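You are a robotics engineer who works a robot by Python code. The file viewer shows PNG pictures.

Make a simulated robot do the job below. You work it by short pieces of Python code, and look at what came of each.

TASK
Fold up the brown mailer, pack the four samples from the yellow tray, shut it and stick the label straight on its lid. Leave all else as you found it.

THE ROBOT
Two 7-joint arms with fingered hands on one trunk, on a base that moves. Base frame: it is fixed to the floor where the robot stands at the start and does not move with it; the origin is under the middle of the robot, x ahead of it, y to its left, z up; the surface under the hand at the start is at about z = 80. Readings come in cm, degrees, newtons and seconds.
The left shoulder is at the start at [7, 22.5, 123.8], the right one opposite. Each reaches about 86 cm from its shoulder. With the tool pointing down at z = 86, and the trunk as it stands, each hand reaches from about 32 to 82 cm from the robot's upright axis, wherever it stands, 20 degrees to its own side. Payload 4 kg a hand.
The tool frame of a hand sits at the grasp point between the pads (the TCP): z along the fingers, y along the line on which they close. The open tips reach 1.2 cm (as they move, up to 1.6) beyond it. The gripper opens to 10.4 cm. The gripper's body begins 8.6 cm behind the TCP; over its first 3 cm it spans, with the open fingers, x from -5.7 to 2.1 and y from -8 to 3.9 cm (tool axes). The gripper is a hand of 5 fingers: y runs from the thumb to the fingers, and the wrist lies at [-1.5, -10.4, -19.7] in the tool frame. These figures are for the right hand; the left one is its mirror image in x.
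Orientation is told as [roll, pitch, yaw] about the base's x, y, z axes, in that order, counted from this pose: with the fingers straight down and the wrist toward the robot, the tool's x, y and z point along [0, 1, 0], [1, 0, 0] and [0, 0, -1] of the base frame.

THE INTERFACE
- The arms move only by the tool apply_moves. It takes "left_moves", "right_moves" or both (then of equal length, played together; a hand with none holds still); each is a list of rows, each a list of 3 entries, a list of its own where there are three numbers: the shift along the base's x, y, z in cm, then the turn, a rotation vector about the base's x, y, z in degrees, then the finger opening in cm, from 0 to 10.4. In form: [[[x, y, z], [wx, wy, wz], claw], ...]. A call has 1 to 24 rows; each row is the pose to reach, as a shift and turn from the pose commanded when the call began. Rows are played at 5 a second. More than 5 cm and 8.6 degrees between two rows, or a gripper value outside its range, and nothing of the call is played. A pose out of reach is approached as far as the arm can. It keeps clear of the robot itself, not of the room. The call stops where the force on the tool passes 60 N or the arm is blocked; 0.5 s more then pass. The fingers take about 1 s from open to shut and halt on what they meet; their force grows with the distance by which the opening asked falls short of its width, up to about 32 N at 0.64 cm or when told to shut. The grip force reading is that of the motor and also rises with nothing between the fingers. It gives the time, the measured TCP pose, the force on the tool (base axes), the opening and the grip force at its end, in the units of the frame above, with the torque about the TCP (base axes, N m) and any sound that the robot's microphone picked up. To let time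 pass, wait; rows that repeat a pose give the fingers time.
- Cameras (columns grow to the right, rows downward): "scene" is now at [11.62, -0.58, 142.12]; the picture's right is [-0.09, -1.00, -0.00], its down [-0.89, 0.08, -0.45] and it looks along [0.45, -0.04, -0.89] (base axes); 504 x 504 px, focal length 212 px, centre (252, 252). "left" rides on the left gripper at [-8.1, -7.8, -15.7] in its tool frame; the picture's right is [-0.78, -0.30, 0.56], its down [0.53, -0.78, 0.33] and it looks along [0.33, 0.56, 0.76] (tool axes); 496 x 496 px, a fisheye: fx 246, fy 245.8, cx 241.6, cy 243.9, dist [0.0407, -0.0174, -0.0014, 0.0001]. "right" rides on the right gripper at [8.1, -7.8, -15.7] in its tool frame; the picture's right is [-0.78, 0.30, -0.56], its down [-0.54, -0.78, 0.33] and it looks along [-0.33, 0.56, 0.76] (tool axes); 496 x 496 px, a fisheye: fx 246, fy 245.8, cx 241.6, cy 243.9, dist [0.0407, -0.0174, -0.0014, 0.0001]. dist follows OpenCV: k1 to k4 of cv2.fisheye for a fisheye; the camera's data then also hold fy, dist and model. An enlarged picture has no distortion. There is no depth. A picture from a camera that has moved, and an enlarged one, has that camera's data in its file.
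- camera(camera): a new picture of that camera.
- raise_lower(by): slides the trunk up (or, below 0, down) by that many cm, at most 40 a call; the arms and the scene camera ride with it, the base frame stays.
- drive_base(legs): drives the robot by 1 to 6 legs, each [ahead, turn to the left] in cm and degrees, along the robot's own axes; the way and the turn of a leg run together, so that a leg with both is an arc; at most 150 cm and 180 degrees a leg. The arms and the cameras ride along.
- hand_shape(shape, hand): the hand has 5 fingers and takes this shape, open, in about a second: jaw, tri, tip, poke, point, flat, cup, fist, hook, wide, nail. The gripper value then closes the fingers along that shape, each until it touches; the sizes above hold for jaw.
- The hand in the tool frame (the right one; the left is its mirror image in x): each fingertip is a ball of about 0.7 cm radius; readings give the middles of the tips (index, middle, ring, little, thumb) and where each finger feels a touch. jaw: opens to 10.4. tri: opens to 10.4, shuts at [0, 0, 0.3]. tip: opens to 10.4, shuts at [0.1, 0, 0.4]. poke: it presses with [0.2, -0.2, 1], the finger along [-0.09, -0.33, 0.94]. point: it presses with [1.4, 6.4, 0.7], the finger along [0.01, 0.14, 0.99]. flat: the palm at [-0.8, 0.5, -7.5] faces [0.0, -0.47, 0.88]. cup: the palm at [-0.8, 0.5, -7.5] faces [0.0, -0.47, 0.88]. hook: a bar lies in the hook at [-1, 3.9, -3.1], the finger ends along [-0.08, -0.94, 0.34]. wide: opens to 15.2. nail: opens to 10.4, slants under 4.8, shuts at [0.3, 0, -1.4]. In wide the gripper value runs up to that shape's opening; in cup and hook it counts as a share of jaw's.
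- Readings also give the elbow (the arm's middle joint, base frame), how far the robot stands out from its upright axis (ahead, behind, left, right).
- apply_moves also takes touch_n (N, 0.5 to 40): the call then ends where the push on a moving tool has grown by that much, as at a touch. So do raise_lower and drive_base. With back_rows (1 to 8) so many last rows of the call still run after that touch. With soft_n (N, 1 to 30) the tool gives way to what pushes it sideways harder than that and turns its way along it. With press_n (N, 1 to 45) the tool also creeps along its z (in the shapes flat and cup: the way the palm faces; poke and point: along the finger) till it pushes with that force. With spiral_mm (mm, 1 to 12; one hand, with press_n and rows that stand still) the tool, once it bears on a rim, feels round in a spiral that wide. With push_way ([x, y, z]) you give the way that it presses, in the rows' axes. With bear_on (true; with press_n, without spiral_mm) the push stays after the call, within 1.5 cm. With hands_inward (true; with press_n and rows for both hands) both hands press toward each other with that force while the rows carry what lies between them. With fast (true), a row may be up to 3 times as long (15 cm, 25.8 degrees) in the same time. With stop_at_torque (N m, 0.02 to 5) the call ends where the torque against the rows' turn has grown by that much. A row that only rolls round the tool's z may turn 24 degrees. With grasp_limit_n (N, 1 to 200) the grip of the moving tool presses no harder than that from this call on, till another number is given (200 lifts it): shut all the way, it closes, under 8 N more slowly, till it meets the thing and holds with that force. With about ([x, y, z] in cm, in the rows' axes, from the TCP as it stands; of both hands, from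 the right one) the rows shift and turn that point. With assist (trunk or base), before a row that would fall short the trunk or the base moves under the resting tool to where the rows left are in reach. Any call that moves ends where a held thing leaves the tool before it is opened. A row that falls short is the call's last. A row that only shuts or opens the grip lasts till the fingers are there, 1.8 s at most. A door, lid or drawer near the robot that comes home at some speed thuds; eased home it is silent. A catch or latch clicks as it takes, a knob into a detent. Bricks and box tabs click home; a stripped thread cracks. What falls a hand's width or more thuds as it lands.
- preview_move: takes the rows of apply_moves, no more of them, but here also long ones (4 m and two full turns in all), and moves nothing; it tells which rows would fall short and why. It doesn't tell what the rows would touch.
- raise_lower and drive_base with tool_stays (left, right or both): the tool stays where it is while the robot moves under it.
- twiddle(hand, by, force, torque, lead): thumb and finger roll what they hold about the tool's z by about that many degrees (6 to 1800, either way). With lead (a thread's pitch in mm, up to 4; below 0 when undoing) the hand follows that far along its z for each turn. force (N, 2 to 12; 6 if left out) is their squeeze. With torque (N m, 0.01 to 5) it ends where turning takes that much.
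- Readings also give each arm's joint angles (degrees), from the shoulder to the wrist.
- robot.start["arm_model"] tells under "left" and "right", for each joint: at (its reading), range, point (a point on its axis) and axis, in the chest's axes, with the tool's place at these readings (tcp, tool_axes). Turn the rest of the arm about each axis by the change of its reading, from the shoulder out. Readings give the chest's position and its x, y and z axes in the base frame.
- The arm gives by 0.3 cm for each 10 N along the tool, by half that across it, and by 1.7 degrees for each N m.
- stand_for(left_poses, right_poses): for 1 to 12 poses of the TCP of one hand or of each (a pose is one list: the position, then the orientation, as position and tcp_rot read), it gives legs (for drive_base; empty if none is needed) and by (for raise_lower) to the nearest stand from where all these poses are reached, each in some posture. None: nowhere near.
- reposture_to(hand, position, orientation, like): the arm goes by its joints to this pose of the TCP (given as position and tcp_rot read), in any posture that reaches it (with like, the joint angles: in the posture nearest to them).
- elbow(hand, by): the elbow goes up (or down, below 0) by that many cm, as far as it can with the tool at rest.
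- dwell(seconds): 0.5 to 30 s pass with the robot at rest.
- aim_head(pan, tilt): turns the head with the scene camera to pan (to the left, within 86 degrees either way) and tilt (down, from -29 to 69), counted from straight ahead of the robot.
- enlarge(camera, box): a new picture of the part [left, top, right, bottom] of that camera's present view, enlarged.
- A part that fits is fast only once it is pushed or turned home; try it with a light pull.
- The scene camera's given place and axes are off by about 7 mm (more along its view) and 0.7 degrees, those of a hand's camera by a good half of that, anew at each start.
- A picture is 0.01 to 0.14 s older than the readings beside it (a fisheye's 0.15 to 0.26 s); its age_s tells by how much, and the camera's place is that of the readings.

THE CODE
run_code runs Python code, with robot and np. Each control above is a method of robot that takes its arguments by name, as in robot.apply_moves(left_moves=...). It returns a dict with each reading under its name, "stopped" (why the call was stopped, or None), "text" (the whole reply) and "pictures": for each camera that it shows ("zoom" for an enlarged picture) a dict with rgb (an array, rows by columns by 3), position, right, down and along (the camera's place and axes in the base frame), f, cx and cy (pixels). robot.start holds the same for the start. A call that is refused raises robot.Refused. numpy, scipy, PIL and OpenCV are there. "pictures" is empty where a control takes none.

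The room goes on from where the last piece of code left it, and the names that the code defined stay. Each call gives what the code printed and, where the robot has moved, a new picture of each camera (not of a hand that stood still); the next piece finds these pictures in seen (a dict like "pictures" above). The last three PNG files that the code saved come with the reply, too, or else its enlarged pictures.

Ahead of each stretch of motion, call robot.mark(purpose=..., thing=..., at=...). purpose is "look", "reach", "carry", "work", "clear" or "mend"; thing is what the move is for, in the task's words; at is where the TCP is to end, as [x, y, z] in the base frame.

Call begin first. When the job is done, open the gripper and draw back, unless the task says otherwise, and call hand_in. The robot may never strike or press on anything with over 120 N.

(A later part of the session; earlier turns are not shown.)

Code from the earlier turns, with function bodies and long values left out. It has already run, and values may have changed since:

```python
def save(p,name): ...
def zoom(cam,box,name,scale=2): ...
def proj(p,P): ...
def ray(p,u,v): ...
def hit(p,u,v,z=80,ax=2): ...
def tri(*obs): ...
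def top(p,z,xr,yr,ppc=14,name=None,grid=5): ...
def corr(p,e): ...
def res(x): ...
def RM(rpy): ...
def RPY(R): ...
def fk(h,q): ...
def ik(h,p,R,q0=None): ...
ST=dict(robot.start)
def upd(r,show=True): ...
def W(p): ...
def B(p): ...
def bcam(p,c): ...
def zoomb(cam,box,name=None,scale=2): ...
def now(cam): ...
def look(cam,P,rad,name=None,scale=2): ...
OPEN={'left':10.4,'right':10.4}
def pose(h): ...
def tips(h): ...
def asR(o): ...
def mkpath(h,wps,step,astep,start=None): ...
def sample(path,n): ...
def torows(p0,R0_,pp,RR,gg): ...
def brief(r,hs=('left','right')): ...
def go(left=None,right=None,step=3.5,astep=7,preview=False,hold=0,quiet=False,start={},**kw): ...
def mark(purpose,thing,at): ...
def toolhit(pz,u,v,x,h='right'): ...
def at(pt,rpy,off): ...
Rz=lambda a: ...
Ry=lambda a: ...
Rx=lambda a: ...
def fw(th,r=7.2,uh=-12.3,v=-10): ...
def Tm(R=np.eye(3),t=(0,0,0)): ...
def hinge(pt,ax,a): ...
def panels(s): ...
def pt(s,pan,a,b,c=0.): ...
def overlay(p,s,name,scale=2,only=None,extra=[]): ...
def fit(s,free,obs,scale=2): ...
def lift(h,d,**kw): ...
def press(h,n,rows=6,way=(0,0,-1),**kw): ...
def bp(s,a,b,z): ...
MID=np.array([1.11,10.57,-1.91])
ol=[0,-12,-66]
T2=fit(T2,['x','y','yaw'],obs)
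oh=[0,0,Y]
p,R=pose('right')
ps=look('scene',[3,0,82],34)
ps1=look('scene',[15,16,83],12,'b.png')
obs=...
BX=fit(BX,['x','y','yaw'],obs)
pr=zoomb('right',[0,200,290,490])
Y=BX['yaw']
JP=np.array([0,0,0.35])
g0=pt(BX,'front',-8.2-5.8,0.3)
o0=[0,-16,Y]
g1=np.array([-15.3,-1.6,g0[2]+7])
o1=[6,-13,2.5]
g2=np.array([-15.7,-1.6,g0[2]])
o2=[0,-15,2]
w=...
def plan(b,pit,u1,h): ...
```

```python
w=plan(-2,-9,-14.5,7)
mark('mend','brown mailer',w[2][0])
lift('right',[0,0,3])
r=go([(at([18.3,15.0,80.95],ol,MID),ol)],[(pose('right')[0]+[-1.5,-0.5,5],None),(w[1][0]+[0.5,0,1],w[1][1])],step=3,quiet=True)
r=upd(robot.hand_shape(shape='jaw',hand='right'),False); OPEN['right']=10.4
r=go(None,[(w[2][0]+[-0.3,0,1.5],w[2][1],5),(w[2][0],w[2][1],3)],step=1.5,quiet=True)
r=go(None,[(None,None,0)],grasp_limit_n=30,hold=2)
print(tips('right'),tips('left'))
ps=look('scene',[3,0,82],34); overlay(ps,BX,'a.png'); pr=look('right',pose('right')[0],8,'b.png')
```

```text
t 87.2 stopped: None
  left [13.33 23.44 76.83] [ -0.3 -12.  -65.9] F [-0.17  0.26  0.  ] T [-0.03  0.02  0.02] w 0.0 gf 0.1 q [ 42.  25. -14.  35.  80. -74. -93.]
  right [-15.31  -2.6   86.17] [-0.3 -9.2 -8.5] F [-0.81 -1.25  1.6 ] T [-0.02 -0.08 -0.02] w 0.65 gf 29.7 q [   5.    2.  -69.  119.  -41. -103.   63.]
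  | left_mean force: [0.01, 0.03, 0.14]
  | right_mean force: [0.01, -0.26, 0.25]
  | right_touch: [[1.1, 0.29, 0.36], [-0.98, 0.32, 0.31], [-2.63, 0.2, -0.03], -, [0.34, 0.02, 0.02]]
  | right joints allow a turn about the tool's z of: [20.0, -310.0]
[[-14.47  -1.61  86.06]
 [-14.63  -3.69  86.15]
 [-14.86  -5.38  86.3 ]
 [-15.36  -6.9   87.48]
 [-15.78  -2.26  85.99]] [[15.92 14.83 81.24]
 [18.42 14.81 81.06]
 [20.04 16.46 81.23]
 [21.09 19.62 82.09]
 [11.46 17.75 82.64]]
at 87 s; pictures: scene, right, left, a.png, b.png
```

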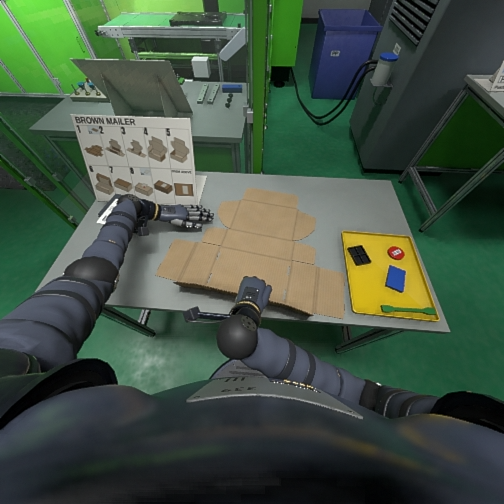

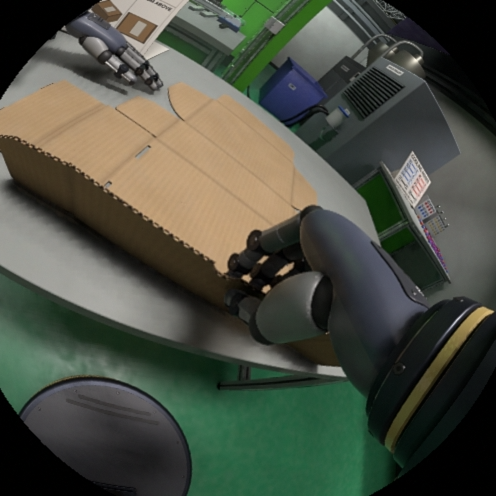

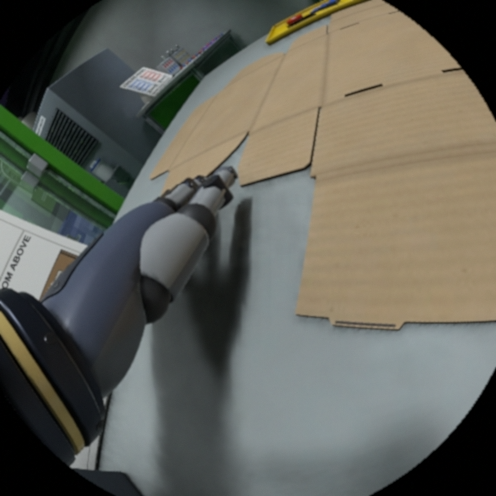

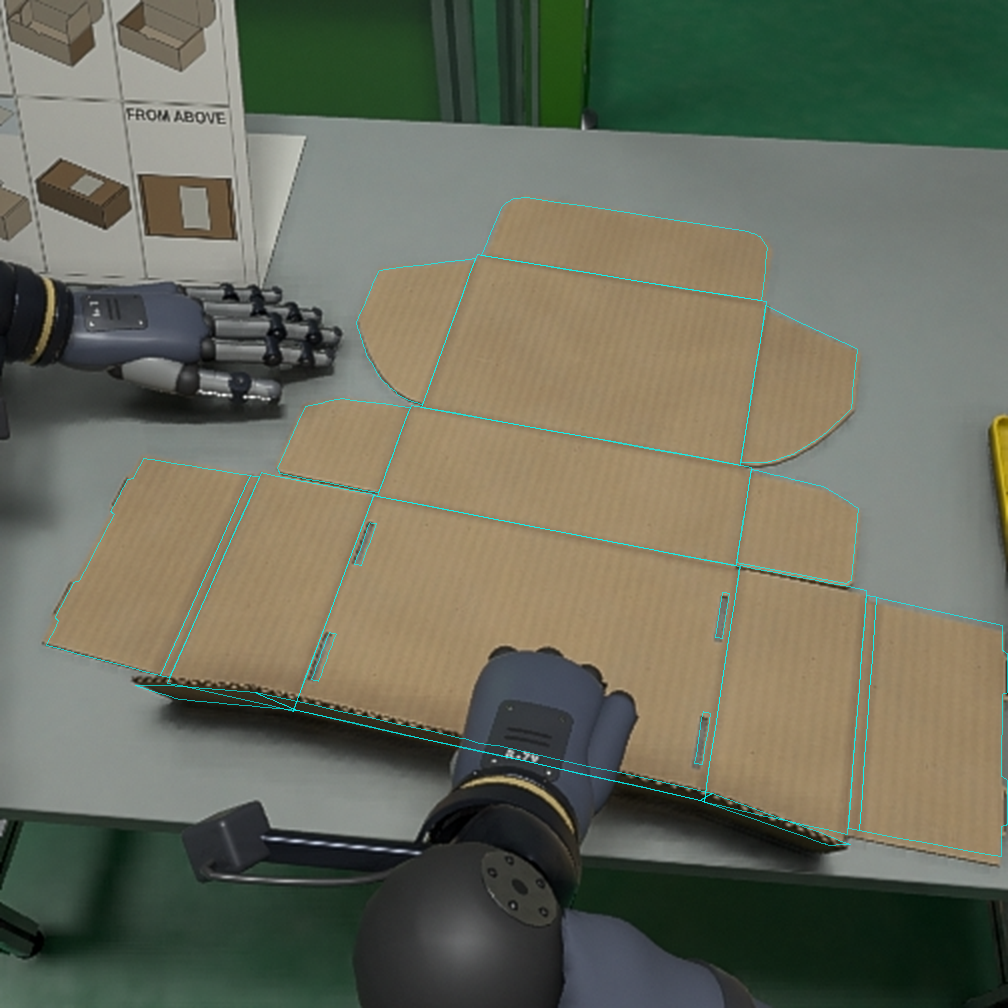

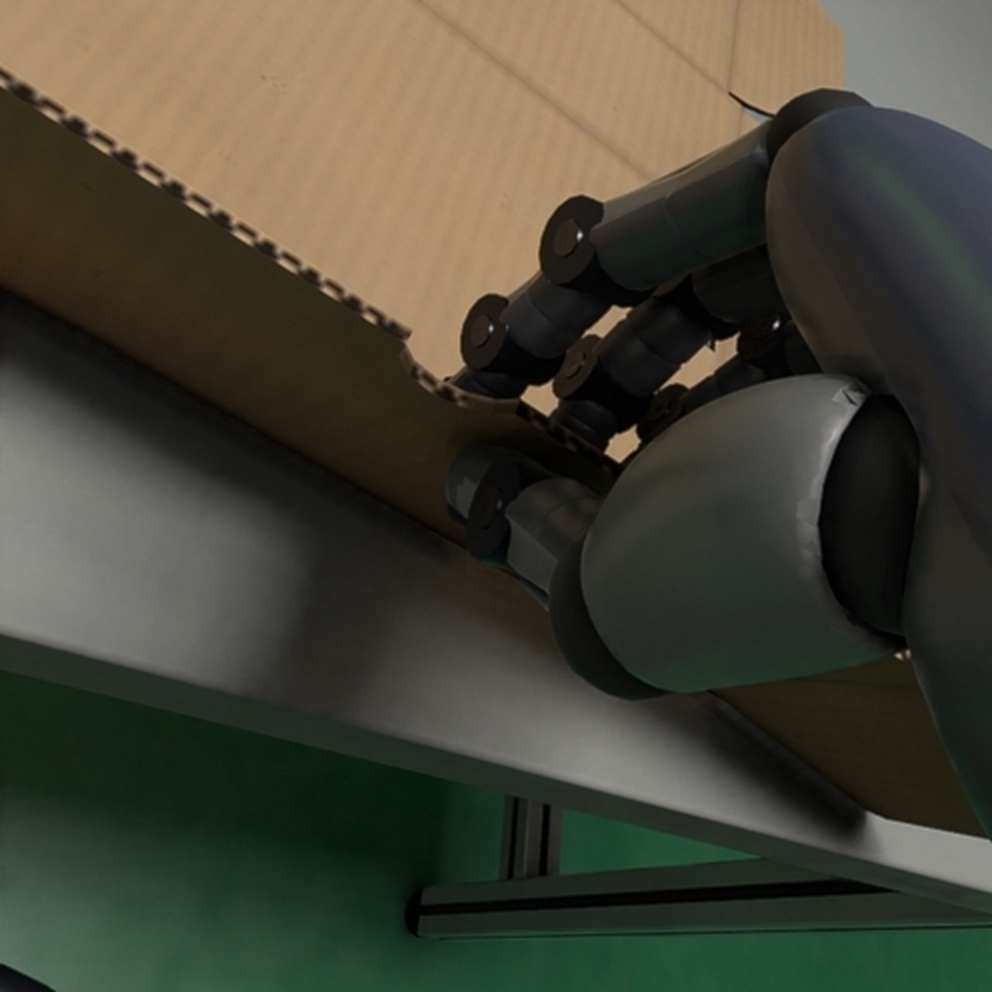

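```python
mark('carry','brown mailer',w[4][0])
ww=[(w[2][0]+[0.1,0,3.5],[2.5,-9,Y]),(w[3][0]+[0.3,0,0],[6.5,-9,Y+1]),(w[4][0],[6.5,-9,3])]
r=go(None,ww,step=1.8,astep=3,hold=2)
T2.update(x=-6,y=-1.8,z=6,roll=6,pitch=7,yaw=2,back=2,lid=1)
ps=look('scene',[3,0,84],34); overlay(ps,T2,'a.png'); pl=look('left',[16,16,83],12,'b.png')
```

```text
t 89.4 stopped: None
  left [13.33 23.45 76.82] [ -0.3 -12.  -65.9] F [-0.21 -0.37 -1.2 ] T [-0.01  0.01 -0.03] w 0.0 gf 0.1 q [ 42.  25. -14.  35.  80. -74. -93.]
  right [-14.65  -3.99  92.79] [ 6.7 -8.7  2.9] F [0.5  0.86 0.3 ] T [-0.09 -0.05 -0.02] w 0.66 gf 30.0 q [  10.    8.  -63.  135.  -25. -102.   53.]
  | left_mean force: [-0.13, 0.12, 0.04]
  | right_mean force: [0.02, 0.01, -0.9]
  | right_touch: [[0.56, 0.54, 0.31], [-0.87, 0.16, 0.11], [-2.5, -0.14, -0.19], -, [0.09, 0.08, -0.01]]
  | right joints allow a turn about the tool's z of: [30.0, -310.0]
at 89 s; pictures: scene, right, a.png, b.png
```

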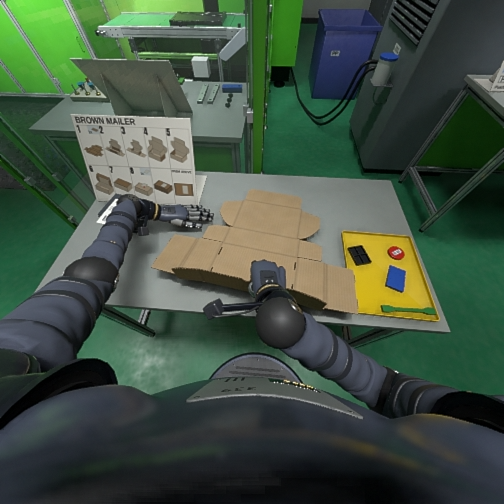

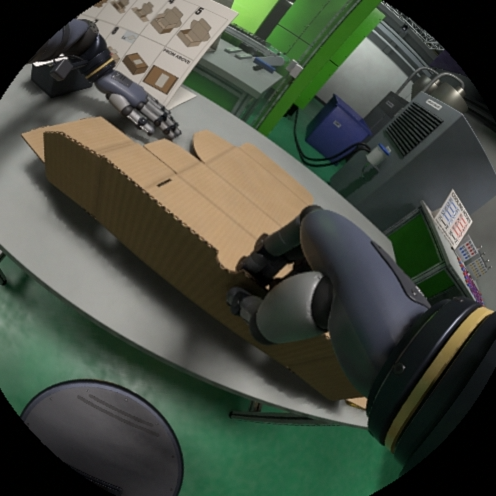

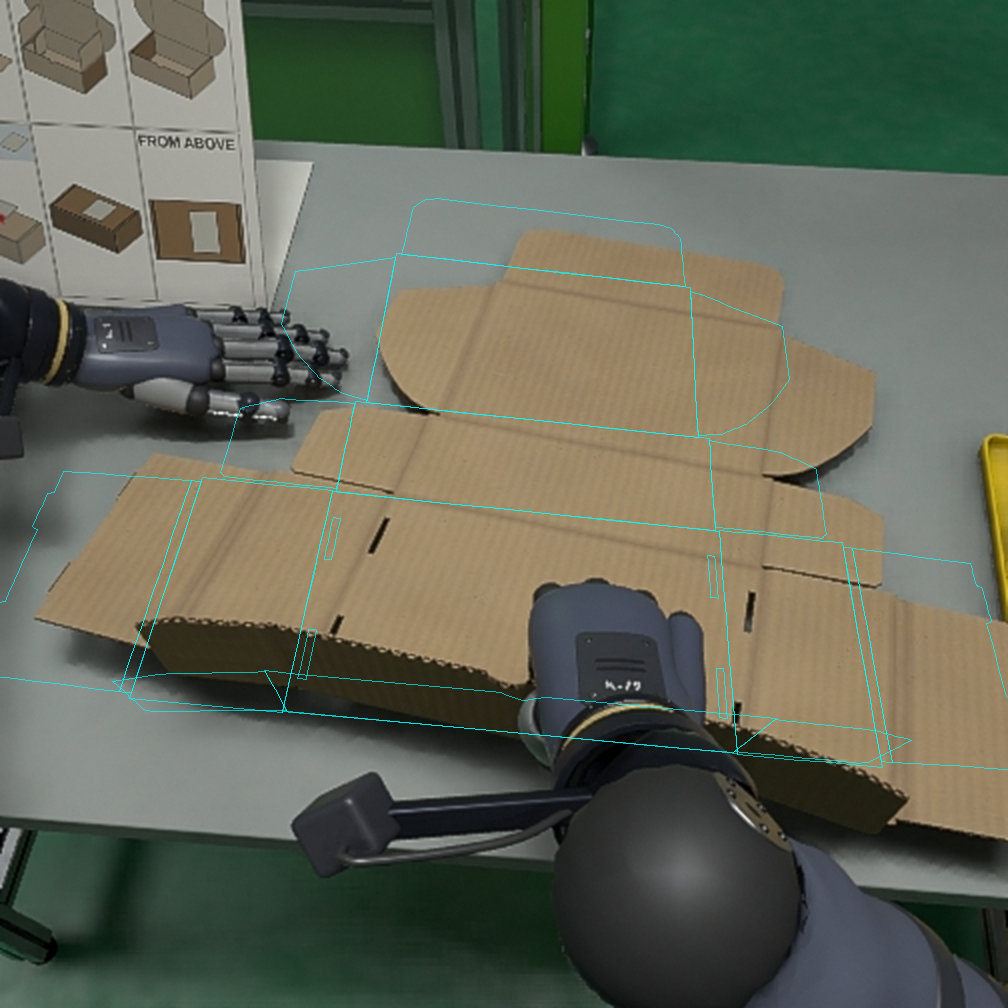

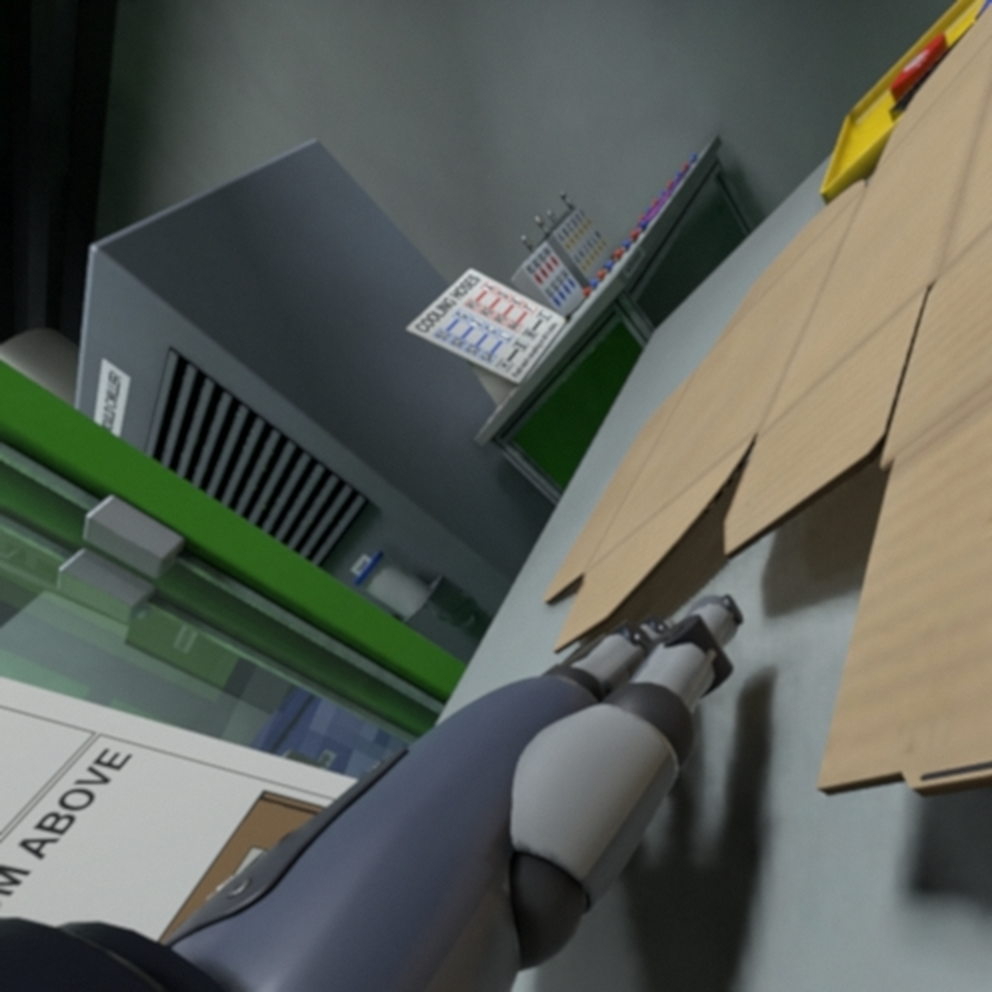

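```python
obs=[(ps,'floor',6,12.2,387,518),(ps,'floor',2.63,12.2,372,553),(ps,'floor',-2.63,12.2,340,616),(ps,'floor',2.63,-12.2,749,630),(ps,'floor',6,-12.2,752,592),(ps,'floor',-2.63,-12.2,738,702),
(ps,'lid',16.7,11.8,439,413),(ps,'lid',16.7,-11.8,763,474),(ps,'wingR',23.4,-19.1,873,425),(ps,'wingR',29.25,-19.1,875,373),(ps,'wingL',23.4,19.1,379,339),(ps,'wingL',29.25,19.1,396,292),(ps,'inL',7.6,29.95,153,454),(ps,'inL',-7.6,29.95,35,617),(ps,'beL',8.5,12.6,393,491),(ps,'beR',8.5,-12.6,763,566),
(pl,'inL',7.6,29.95,819,787),(pl,'beL',8.5,12.6,931,285),(pl,'lid',16.7,11.8,753,436),(pl,'beL',14.68,20.22,726,553),(pl,'wingL',29.25,19.1,555,648)]
T2=fit(T2,['x','y','z','roll','pitch','yaw','back','lid'],obs)
for n,pan,a,b in [('wing1','wingL',23.4,19.1),('wing2','wingL',29.25,19.1),('wing0','wingL',20.4,17.3),('ear','beL',14.68,20.22),('ear2','beL',15.95,17.75),('tuckR','tuck',40.2,-9.4),('tuckL','tuck',40.2,9.4),('inL','inL',7.6,29.95),('inR','inR',7.6,-29.95),('inRn','inR',-7.6,-29.95),('hingeF','floor',-8.2,0),('hingeB','floor',8.2,0)]: print(n,pt(T2,pan,a,b))
print(ST['right_fingertips'])
look('scene',[-3,-38,82],20,'a.png');
```

```text
{'x': -6.25, 'y': -3.26, 'z': 5.31, 'roll': -0.19, 'pitch': 10.89, 'yaw': -9.11, 'back': 2.85, 'lid': 2.06} res cm [0.02 0.14 0.08 0.18 0.05 0.07 0.08 0.06 0.1  0.06 0.33 0.25 0.06 0.08 0.05 0.15 0.23 0.19 0.37 0.16 0.22]
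wing1 [19.6  11.94 81.92]
wing2 [25.35 11.02 81.31]
wing0 [16.37 10.64 82.24]
ear [11.23 14.42 82.89]
ear2 [12.08 11.78 82.72]
tuckR [ 31.61 -18.84  80.26]
tuckL [34.57 -0.28 80.2 ]
inL [ 5.84 25.13 83.88]
inR [ -3.6  -34.02  84.07]
inRn [-18.34 -31.65  86.94]
hingeF [-14.2   -1.99  86.96]
hingeB [ 1.7  -4.53 83.86]
[[0.47, 0.92, 0.34], [-1.02, 0.69, 0.25], [-2.7, 0.35, -0.12], [-4.27, 0.79, -1.18], [0.25, -0.26, -0.1]]
at 89 s; pictures: a.png
```

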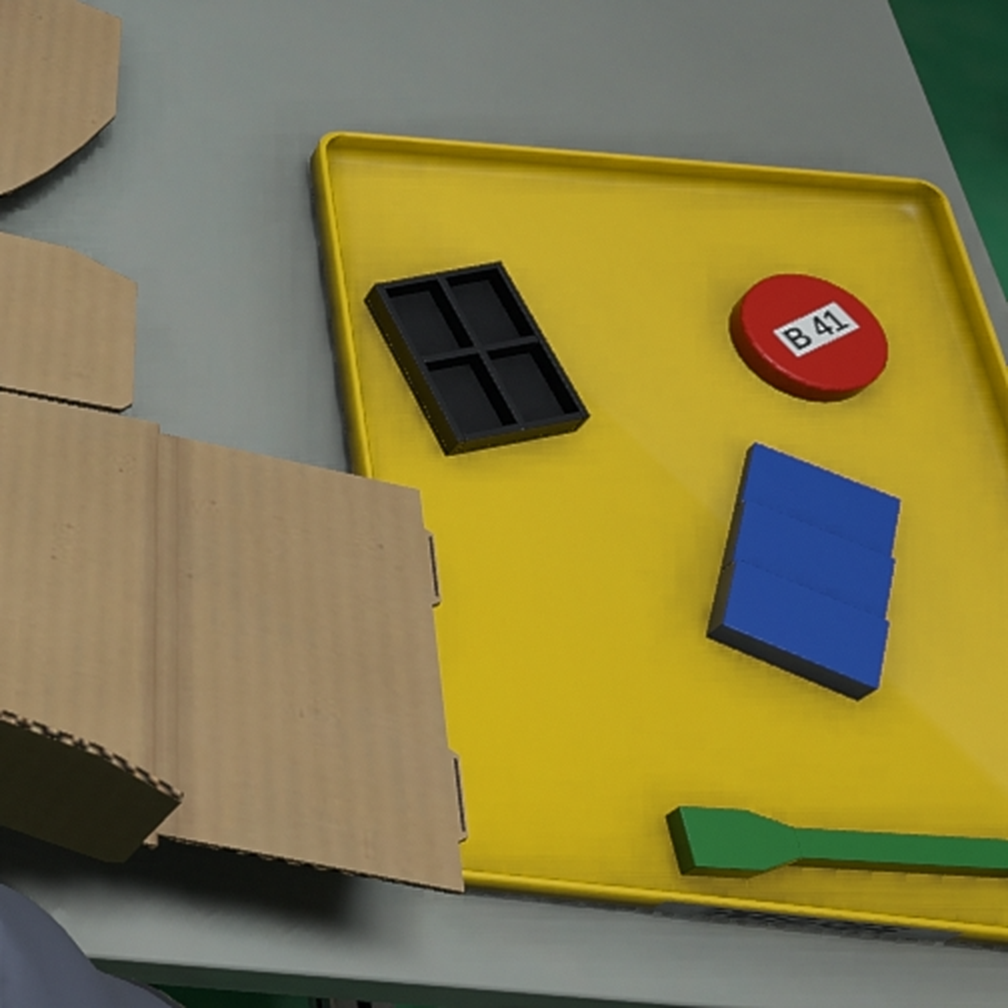

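```python
ol2=[0,10,-92]
P0=pt(T2,'back',10.6,7); print(P0)
pr_,Rr=pose('right')
wl=[(at([16.5,15.5,86],[0,-5,-70],MID),[0,-5,-70]),(at(P0+[1.5,2,4],[0,8,-88],MID),[0,8,-88]),(at(P0+[0,0,1.2],ol2,MID),ol2),(at([P0[0]-0.1,P0[1],81.0],ol2,MID),ol2,None,1.0)]
wr=[(pr_+[-0.1,0.3,1.8],[2,-12,-3])]
r_=go(wl,wr,preview=True)
if 'every row' in r_['text']:
    mark('work','brown mailer',wl[-1][0])
    r=go(wl,wr,step=3,hold=2); print(tips('left'))
    T3=dict(T2); T3.update(pitch=33,back=33,lid=0,z=4.5,x=-5.2)
    ps=look('scene',[3,0,84],34); overlay(ps,T3,'a.png')
```

```text
[ 5.15  2.   83.5 ]
11 rows; every row is in reach
left fingertips at the last pose, as now bent (base frame): [[46.1, -3.0, 81.8], [48.0, -4.6, 81.1], [50.4, -4.5, 81.7], [53.0, -3.4, 83.4], [44.4, 1.2, 84.6]]
right fingertips at the last pose, as now bent (base frame): [[28.6, -4.8, 94.5], [27.9, -6.2, 94.5], [27.1, -7.7, 94.7], [26.8, -9.3, 95.8], [27.3, -4.7, 94.6]]
t 92.6 stopped: None
  left [ 4.23 12.69 81.25] [  0.4   8.8 -92.3] F [-1.11 -0.09  5.9 ] T [-0.66 -0.01 -0.19] w 0.0 gf 0.1 q [ 34.  28. -32.  78.  65. -87. -70.]
  right [-14.61  -3.59  94.5 ] [  2.1 -12.2  -3.1] F [ 1.13  0.41 -3.4 ] T [ 0.03 -0.04  0.06] w 0.59 gf 29.3 q [  12.    2.  -69.  132.  -37. -111.   52.]
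  | left_mean force: [-0.97, 1.0, 6.53]
  | left_touch: [[-1.26, 9.67, -1.92], [0.87, 10.95, -1.73], -, -, -]
  | right_mean force: [1.22, -0.04, -3.6]
  | right_touch: [[0.5, 0.5, 0.27], [-1.06, 0.36, 0.18], [-2.68, 0.08, -0.17], -, [0.07, 0.08, -0.04]]
  | left joints allow a turn about the tool's z of: [120.0, -150.0]
  | right joints allow a turn about the tool's z of: [0.0, -310.0]
[[ 2.59  2.82 82.22]
 [ 4.8   1.66 81.76]
 [ 7.07  2.48 82.17]
 [ 9.38  4.38 83.87]
 [-0.11  6.66 85.06]]
at 93 s; pictures: scene, right, left, a.png
```

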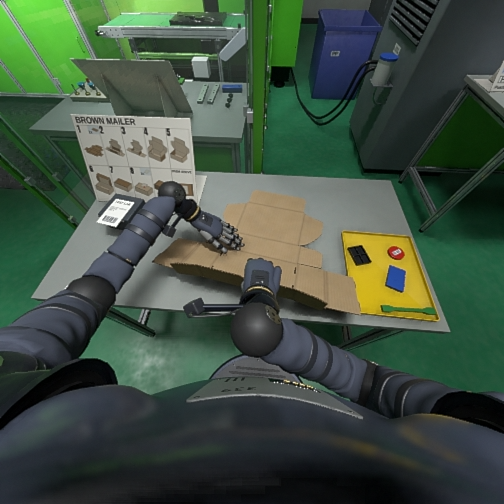

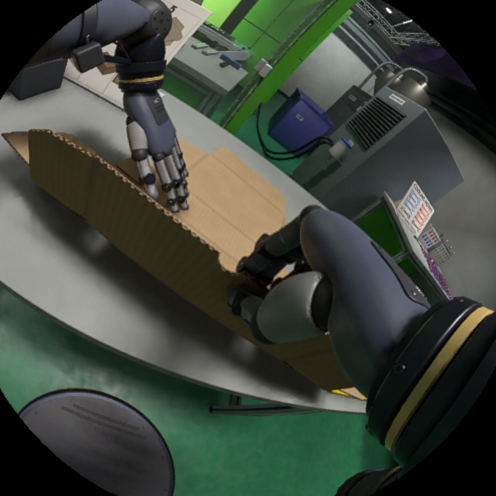

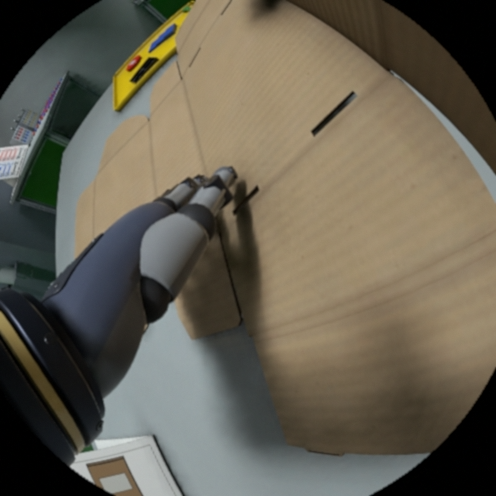

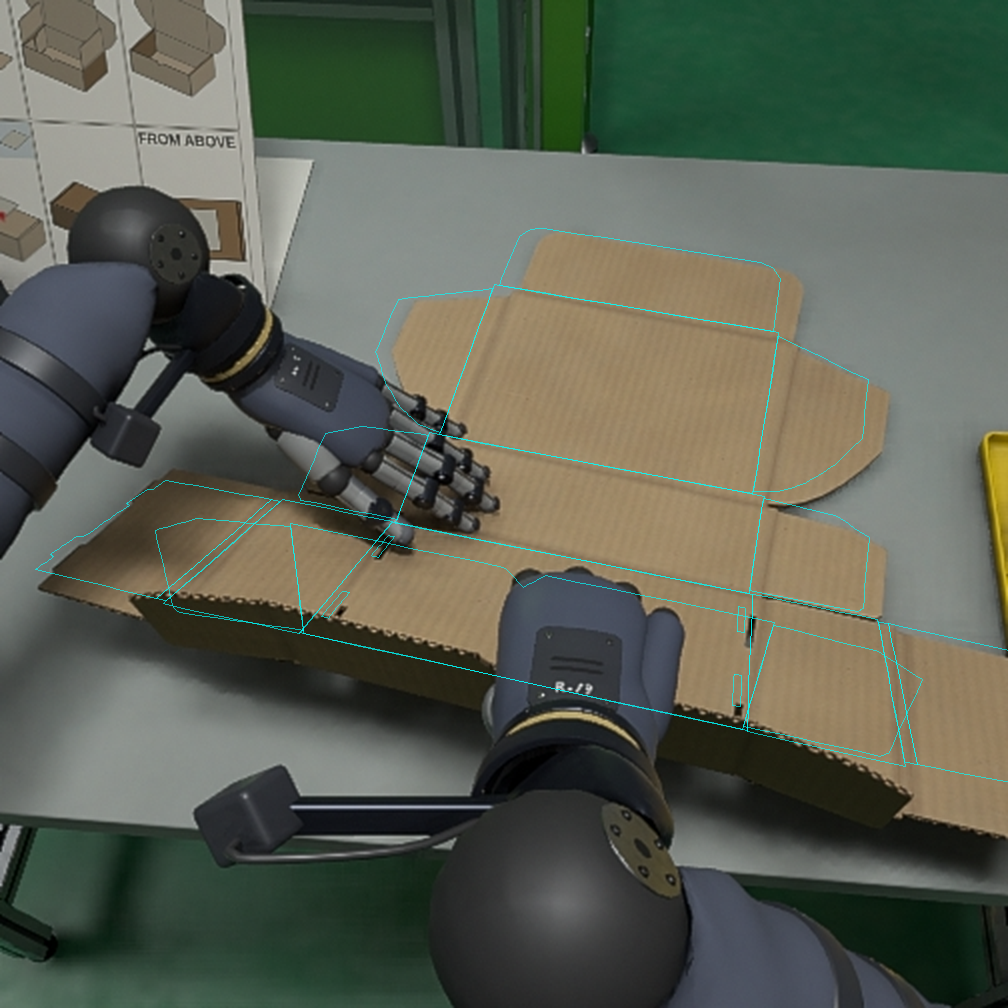

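```python
pl=zoomb('left',[60,10,490,440]); 
obs=[(ps,'floor',2.63,12.2,374,555),(ps,'floor',-2.63,12.2,345,606),(ps,'floor',2.63,-12.2,751,644),(ps,'floor',6,-12.2,753,618),(ps,'floor',-2.63,-12.2,740,704),
(ps,'lid',16.7,-11.8,767,504),(ps,'wingR',23.4,-19.1,884,450),(ps,'wingR',29.25,-19.1,890,394),(ps,'wingL',23.4,19.1,392,356),(ps,'wingL',29.25,19.1,410,304),(ps,'inL',7.6,29.95,173,470),(ps,'inL',-7.6,29.95,38,587),(ps,'beR',8.5,-12.6,763,597)]
T3=fit(T3,['x','y','z','pitch','yaw','back'],obs); overlay(pl,T3,'b.png')
for n,pan,a,b in [('inR','inR',7.6,-29.95),('hingeF','floor',-8.2,0),('hingeB','floor',8.2,0),('tuck','tuck',40.2,0)]: print(n,pt(T3,pan,a,b))
look('scene',[-3,-38,82],20,'a.png');
```

```text
{'x': -6.55, 'y': -3.62, 'z': 4.99, 'pitch': 25.32, 'yaw': -10.88, 'back': 21.8} res cm [0.53 0.15 0.34 0.05 0.17 0.31 0.31 0.31 0.42 0.38 0.11 0.1  0.03]
inR [ -5.41 -34.34  81.93]
hingeF [-13.83  -2.22  88.6 ]
hingeB [ 0.73 -5.02 81.58]
tuck [ 32.1  -11.01  79.62]
at 93 s; pictures: b.png, a.png
```

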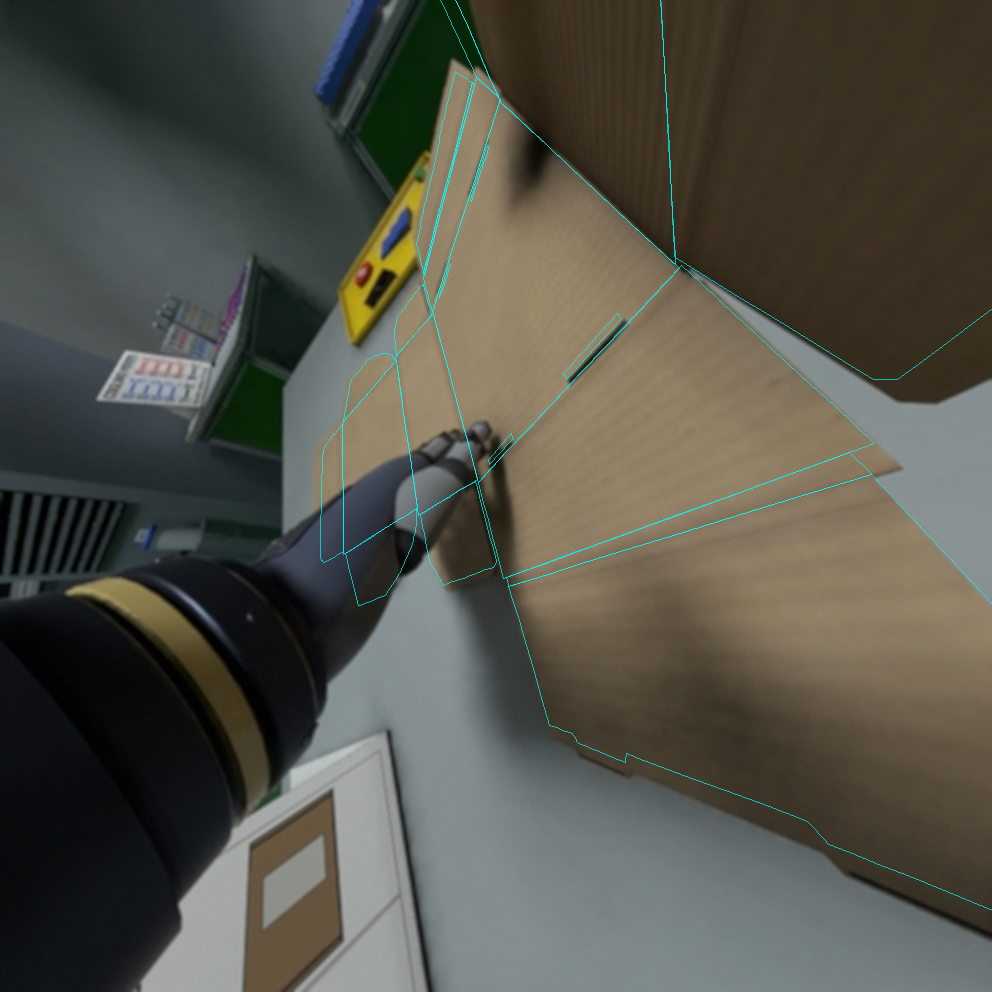

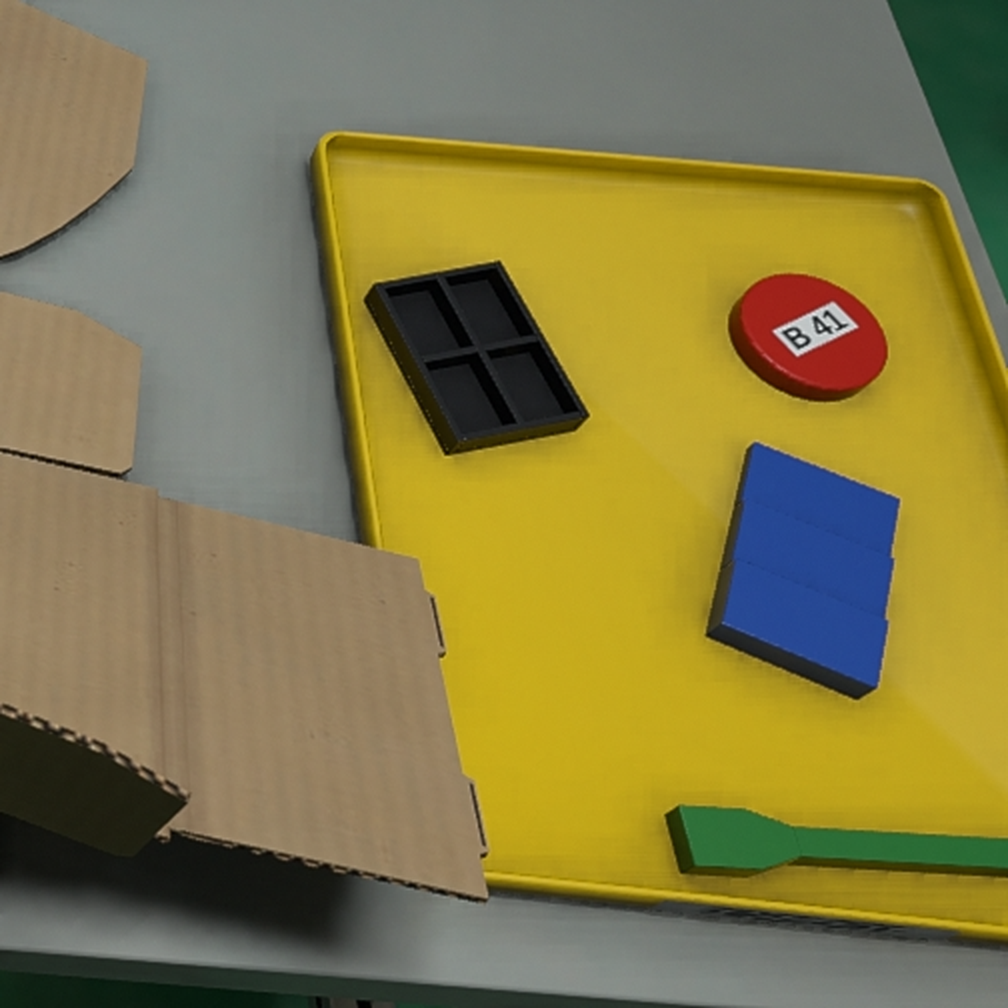

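```python
ol3=[0,10,-83]
wl=[(at([3.6,6.6,81.0],ol3,MID),ol3,None,1.2),(at([3.3,6.8,79.9],ol3,MID),ol3,None,0.6)]
pr_,Rr=pose('right')
for dz,pit in ((2.5,-12),(2,-10),(1.5,-12),(1,-12),(0,-12)):
    wr=[(pr_+[0.3,0.8,0.2],[3,pit,3]),(pr_+[0.8,0.8,dz],[3,pit,3])]
    r_=go(wl,wr,preview=True)
    if 'every row' in r_['text']: break
mark('work','brown mailer',wl[-1][0])
r=go(wl,wr,hold=4); print(tips('left'))
T3.update(pitch=33,back=33,z=4.6,x=-5.6,y=-0.8,yaw=0)
ps=look('scene',[3,0,84],34); overlay(ps,T3,'a.png')
```

```text
7 rows; every row is in reach
left fingertips at the last pose, as now bent (base frame): [[45.6, 1.7, 80.1], [47.6, 0.3, 79.6], [50.0, 1.0, 80.0], [52.5, 2.4, 81.8], [43.2, 5.6, 83.1]]
right fingertips at the last pose, as now bent (base frame): [[29.6, -4.1, 97.0], [29.0, -5.7, 97.0], [28.5, -7.3, 97.1], [28.2, -8.8, 98.2], [28.3, -4.3, 97.0]]
t 95.3 stopped: None
  left [ 0.91 17.02 80.34] [  0.    8.2 -83.6] F [-1.35 -5.02 13.1 ] T [-1.41 -0.11 -0.36] w 0.0 gf 0.0 q [ 26.  35. -27.  86.  67. -83. -64.]
  right [-13.74  -2.78  96.87] [  3.  -11.9   3.2] F [ 3.9   3.21 -7.3 ] T [-0.01 -0.01  0.05] w 0.38 gf 30.2 q [  15.    1.  -66.  135.  -30. -111.   47.]
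  | left_mean force: [-2.68, -3.06, 13.58]
  | left_touch: [-, [0.81, 10.76, -1.69], -, -, [-4.63, 5.91, -3.88]]
  | right_mean force: [4.71, 1.88, -7.86]
  | right_touch: [[0.59, 0.41, 0.3], [-1.09, 0.21, 0.26], [-2.75, 0.13, 0.05], -, [0.04, -0.05, 0.08]]
  | left joints allow a turn about the tool's z of: [140.0, -160.0]
  | right joints allow a turn about the tool's z of: [10.0, -300.0]
[[ 0.84  7.12 81.4 ]
 [ 3.12  6.19 80.88]
 [ 5.28  7.38 81.34]
 [ 7.28  9.62 83.01]
 [-2.2  10.33 84.17]]
at 95 s; pictures: scene, right, left, a.png
```

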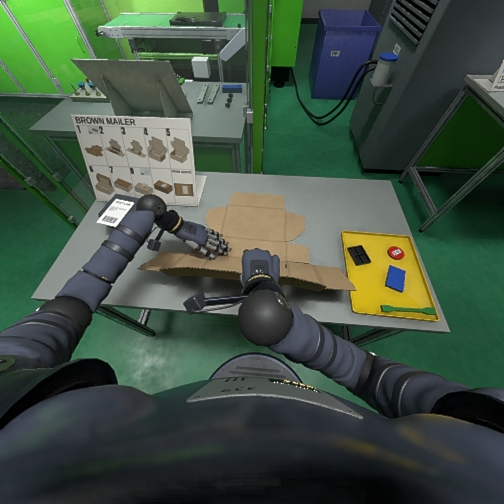

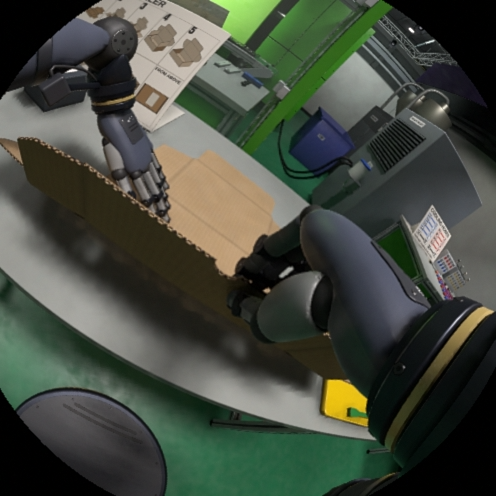

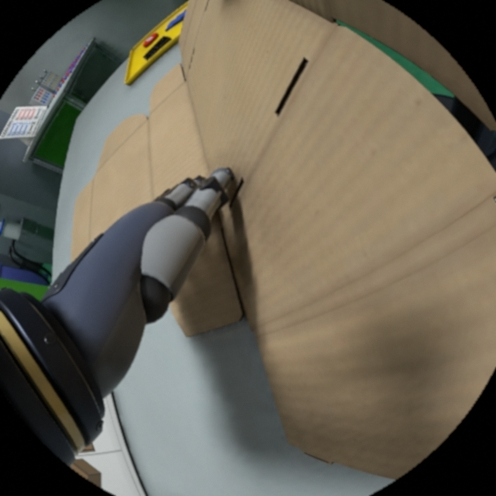

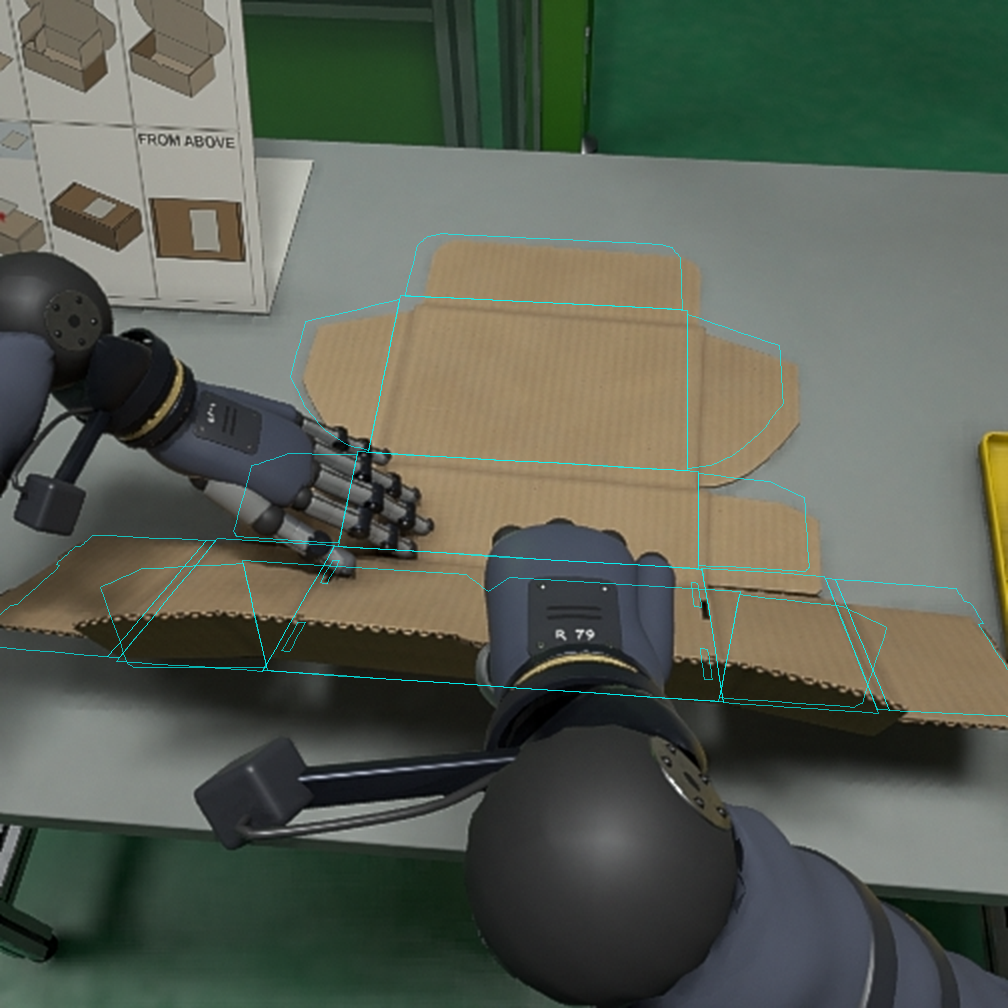

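```python
pl_,Rl=pose('left'); pr_,Rr=pose('right')
mark('work','brown mailer',[-14.7,-2.8,86.2])
r=go([(pl_+[0,0,2.0],None)],[([-14.4,-2.8,92.3],[1.5,-11,1])],step=1.3,quiet=True)
ol=[0,-10,-66]
mark('reach','brown mailer',at([14.5,22.5,87],ol,MID))
r=go([(pose('left')[0]+[0,0.5,5],None),(at([9,17,90.5],[0,0,-74],MID),[0,0,-74]),(at([14.8,23,87],ol,MID),ol)],[([-14.5,-2.8,91.5],None,None,0.3),([-14.7,-2.8,86.25],[0,-10,0],None,1.2)],step=3,hold=2)
BX.update(x=-5.6,y=-0.8,yaw=-1,back=18)
ps=look('scene',[3,0,84],34); overlay(ps,BX,'a.png'); pl=zoomb('left',[150,30,490,370]); overlay(pl,BX,'b.png')
```

```text
t 98.8 stopped: None
  left [ 9.42 32.18 83.11] [ -0.3  -9.1 -66. ] F [-0.48 -0.54 -0.5 ] T [-0.01 -0.02  0.01] w 0.0 gf 0.1 q [ 37.  37. -12.  50.  83. -83. -86.]
  right [-14.4   -2.57  86.39] [  0.1 -10.2  -0.3] F [0.6  0.47 0.7 ] T [ 0.08 -0.05  0.06] w 0.25 gf 30.3 q [  8.   7. -69. 122. -34. -98.  60.]
  | left_mean force: [0.1, 0.36, -0.65]
  | right_mean force: [0.03, 0.57, 0.27]
  | right_touch: [[0.59, 0.34, 0.35], [-1.13, 0.08, 0.31], [-2.56, 0.05, -0.1], -, [0.0, -0.09, 0.13]]
  | left joints allow a turn about the tool's z of: [30.0, -230.0]
  | right joints allow a turn about the tool's z of: [30.0, -300.0]
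at 99 s; pictures: scene, right, left, a.png, b.png
```

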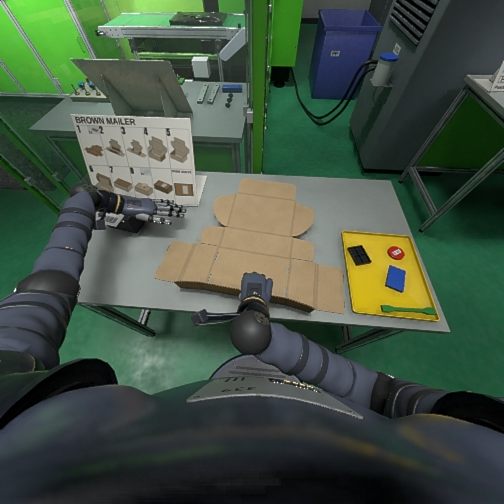

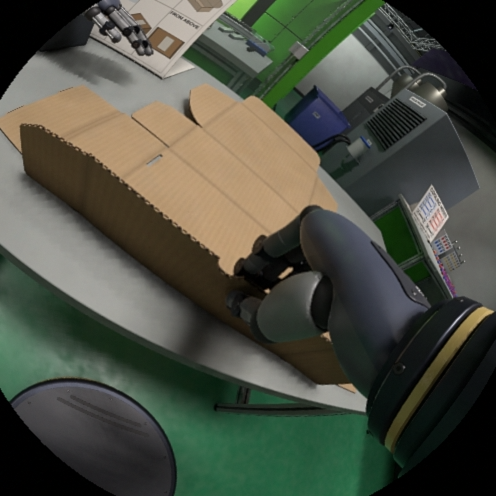

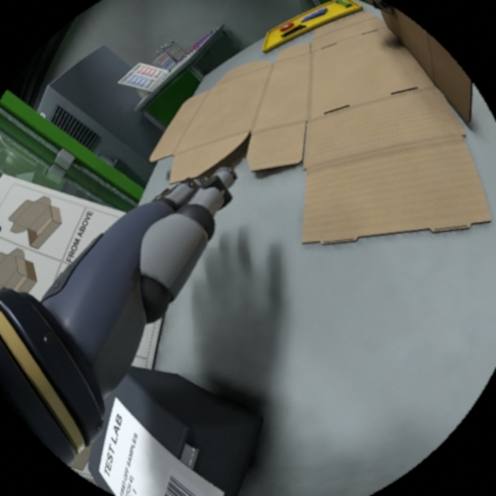

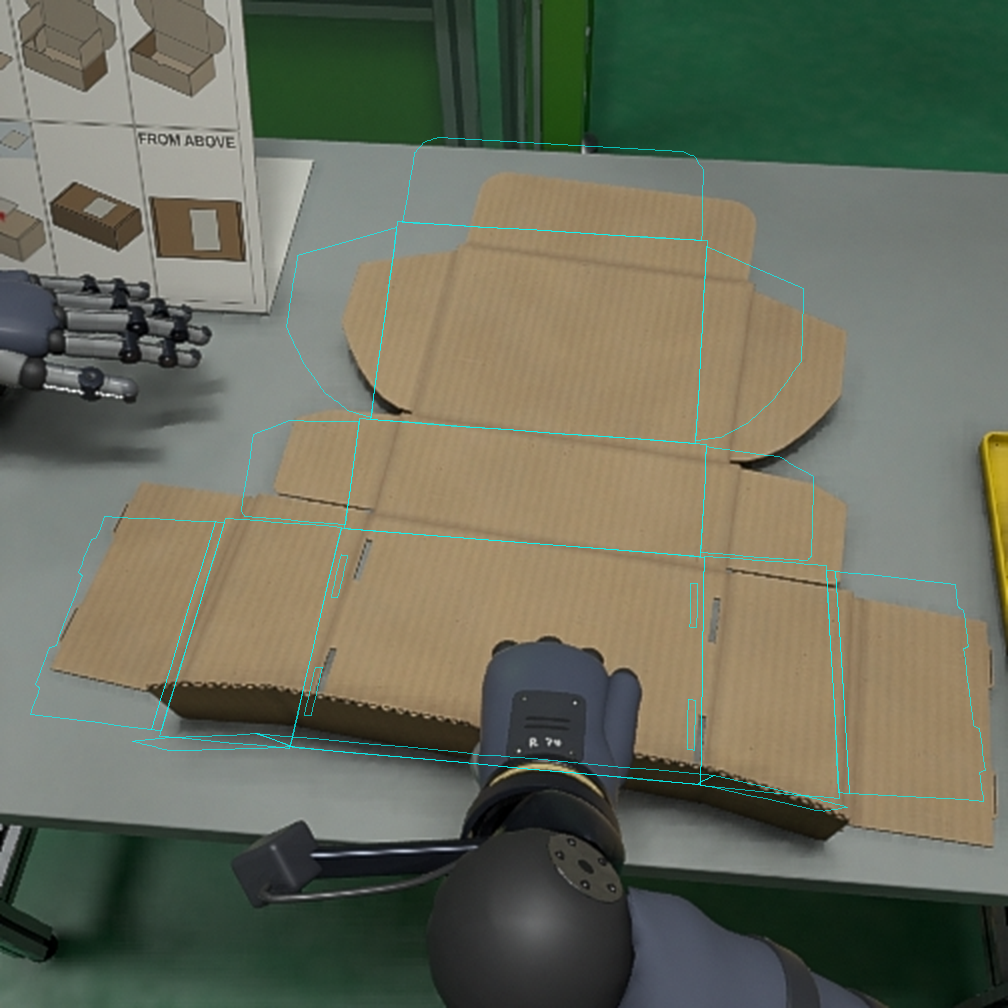

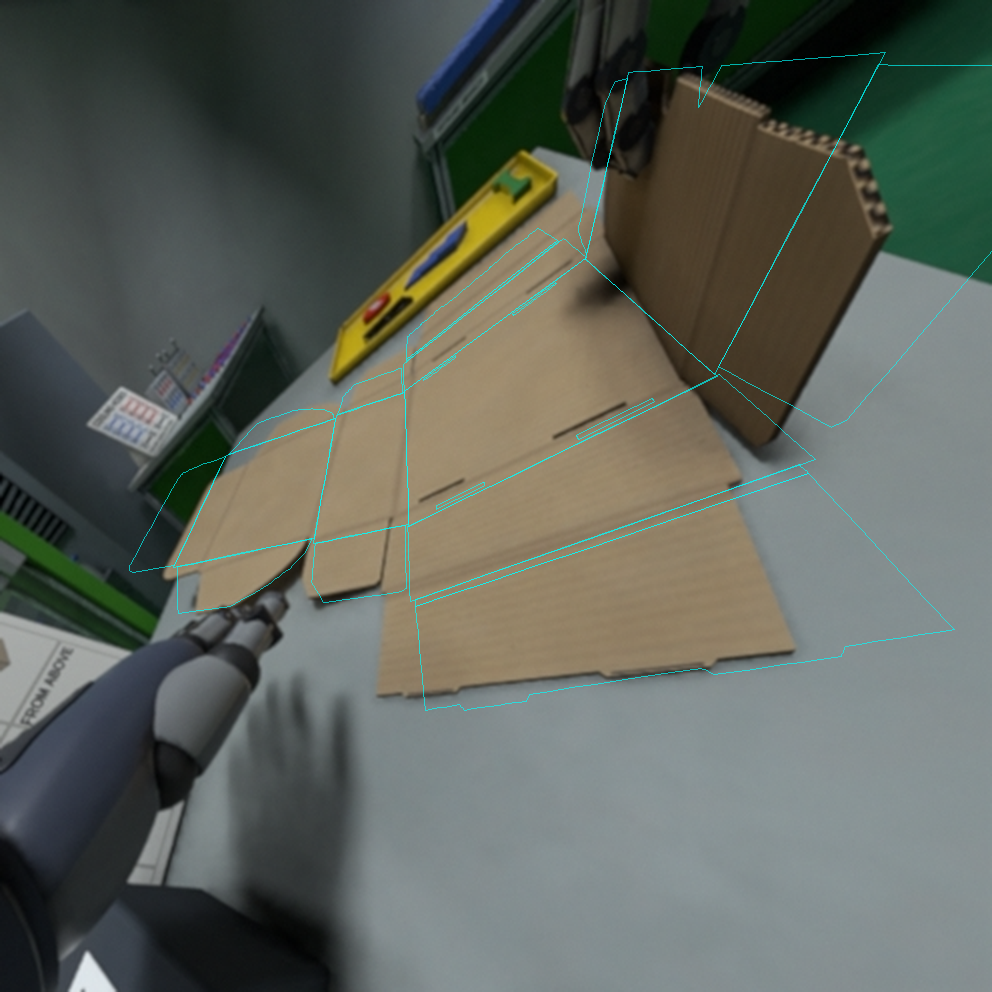

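```python
obs=[(ps,'floor',6,12.2,370,539),(ps,'floor',2.63,12.2,357,579),(ps,'floor',-2.63,12.2,333,648),(ps,'floor',2.63,-12.2,713,642),(ps,'floor',6,-12.2,717,598),(ps,'floor',-2.63,-12.2,703,716),
(ps,'lid',16.7,11.8,411,412),(ps,'lid',16.7,-11.8,729,462),(ps,'wingR',23.4,-19.1,843,392),(ps,'wingR',29.25,-19.1,847,331),(ps,'wingL',23.4,19.1,342,322),(ps,'wingL',29.25,19.1,361,263),(ps,'inL',7.6,29.95,141,483),(ps,'inL',-7.6,29.95,50,667),(ps,'inR',-7.6,-29.95,992,845),(ps,'inR',7.6,-29.95,987,623),
(pl,'inL',7.6,29.95,376,694),(pl,'inL',-7.6,29.95,795,650),(pl,'lid',16.7,11.8,311,538),(pl,'beL',14.68,20.22,310,598),(pl,'wingL',29.25,19.1,197,603),(pl,'feL',-14.68,20.22,886,233)]
BX=fit(BX,['x','y','yaw','back','lid','front'],obs); overlay(pl,BX,'b.png')
for n,pan,a,b in [('wing1','wingL',23.4,19.1),('wing2','wingL',29.25,19.1),('wing0','wingL',20.4,17.3),('ear','beL',14.68,20.22),('ear2','beL',15.95,17.75),('tuck','tuck',40.2,0)]: print(n,pt(BX,pan,a,b))
```

```text
{'x': -5.47, 'y': -1.8, 'yaw': -6.58, 'back': 9.85, 'lid': 0.91, 'front': 78.64} res cm [0.18 0.22 0.17 0.13 0.08 0.04 0.16 0.01 0.4  0.18 0.21 0.13 0.16 0.33 0.08 0.21 0.16 1.38 0.19 0.09 0.88 0.95]
wing1 [19.72 14.52 82.81]
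wing2 [25.43 13.86 83.9 ]
wing0 [16.59 13.07 82.25]
ear [11.34 16.62 81.21]
ear2 [12.3  14.02 81.43]
tuck [33.93 -6.34 85.94]
at 99 s; pictures: b.png
```

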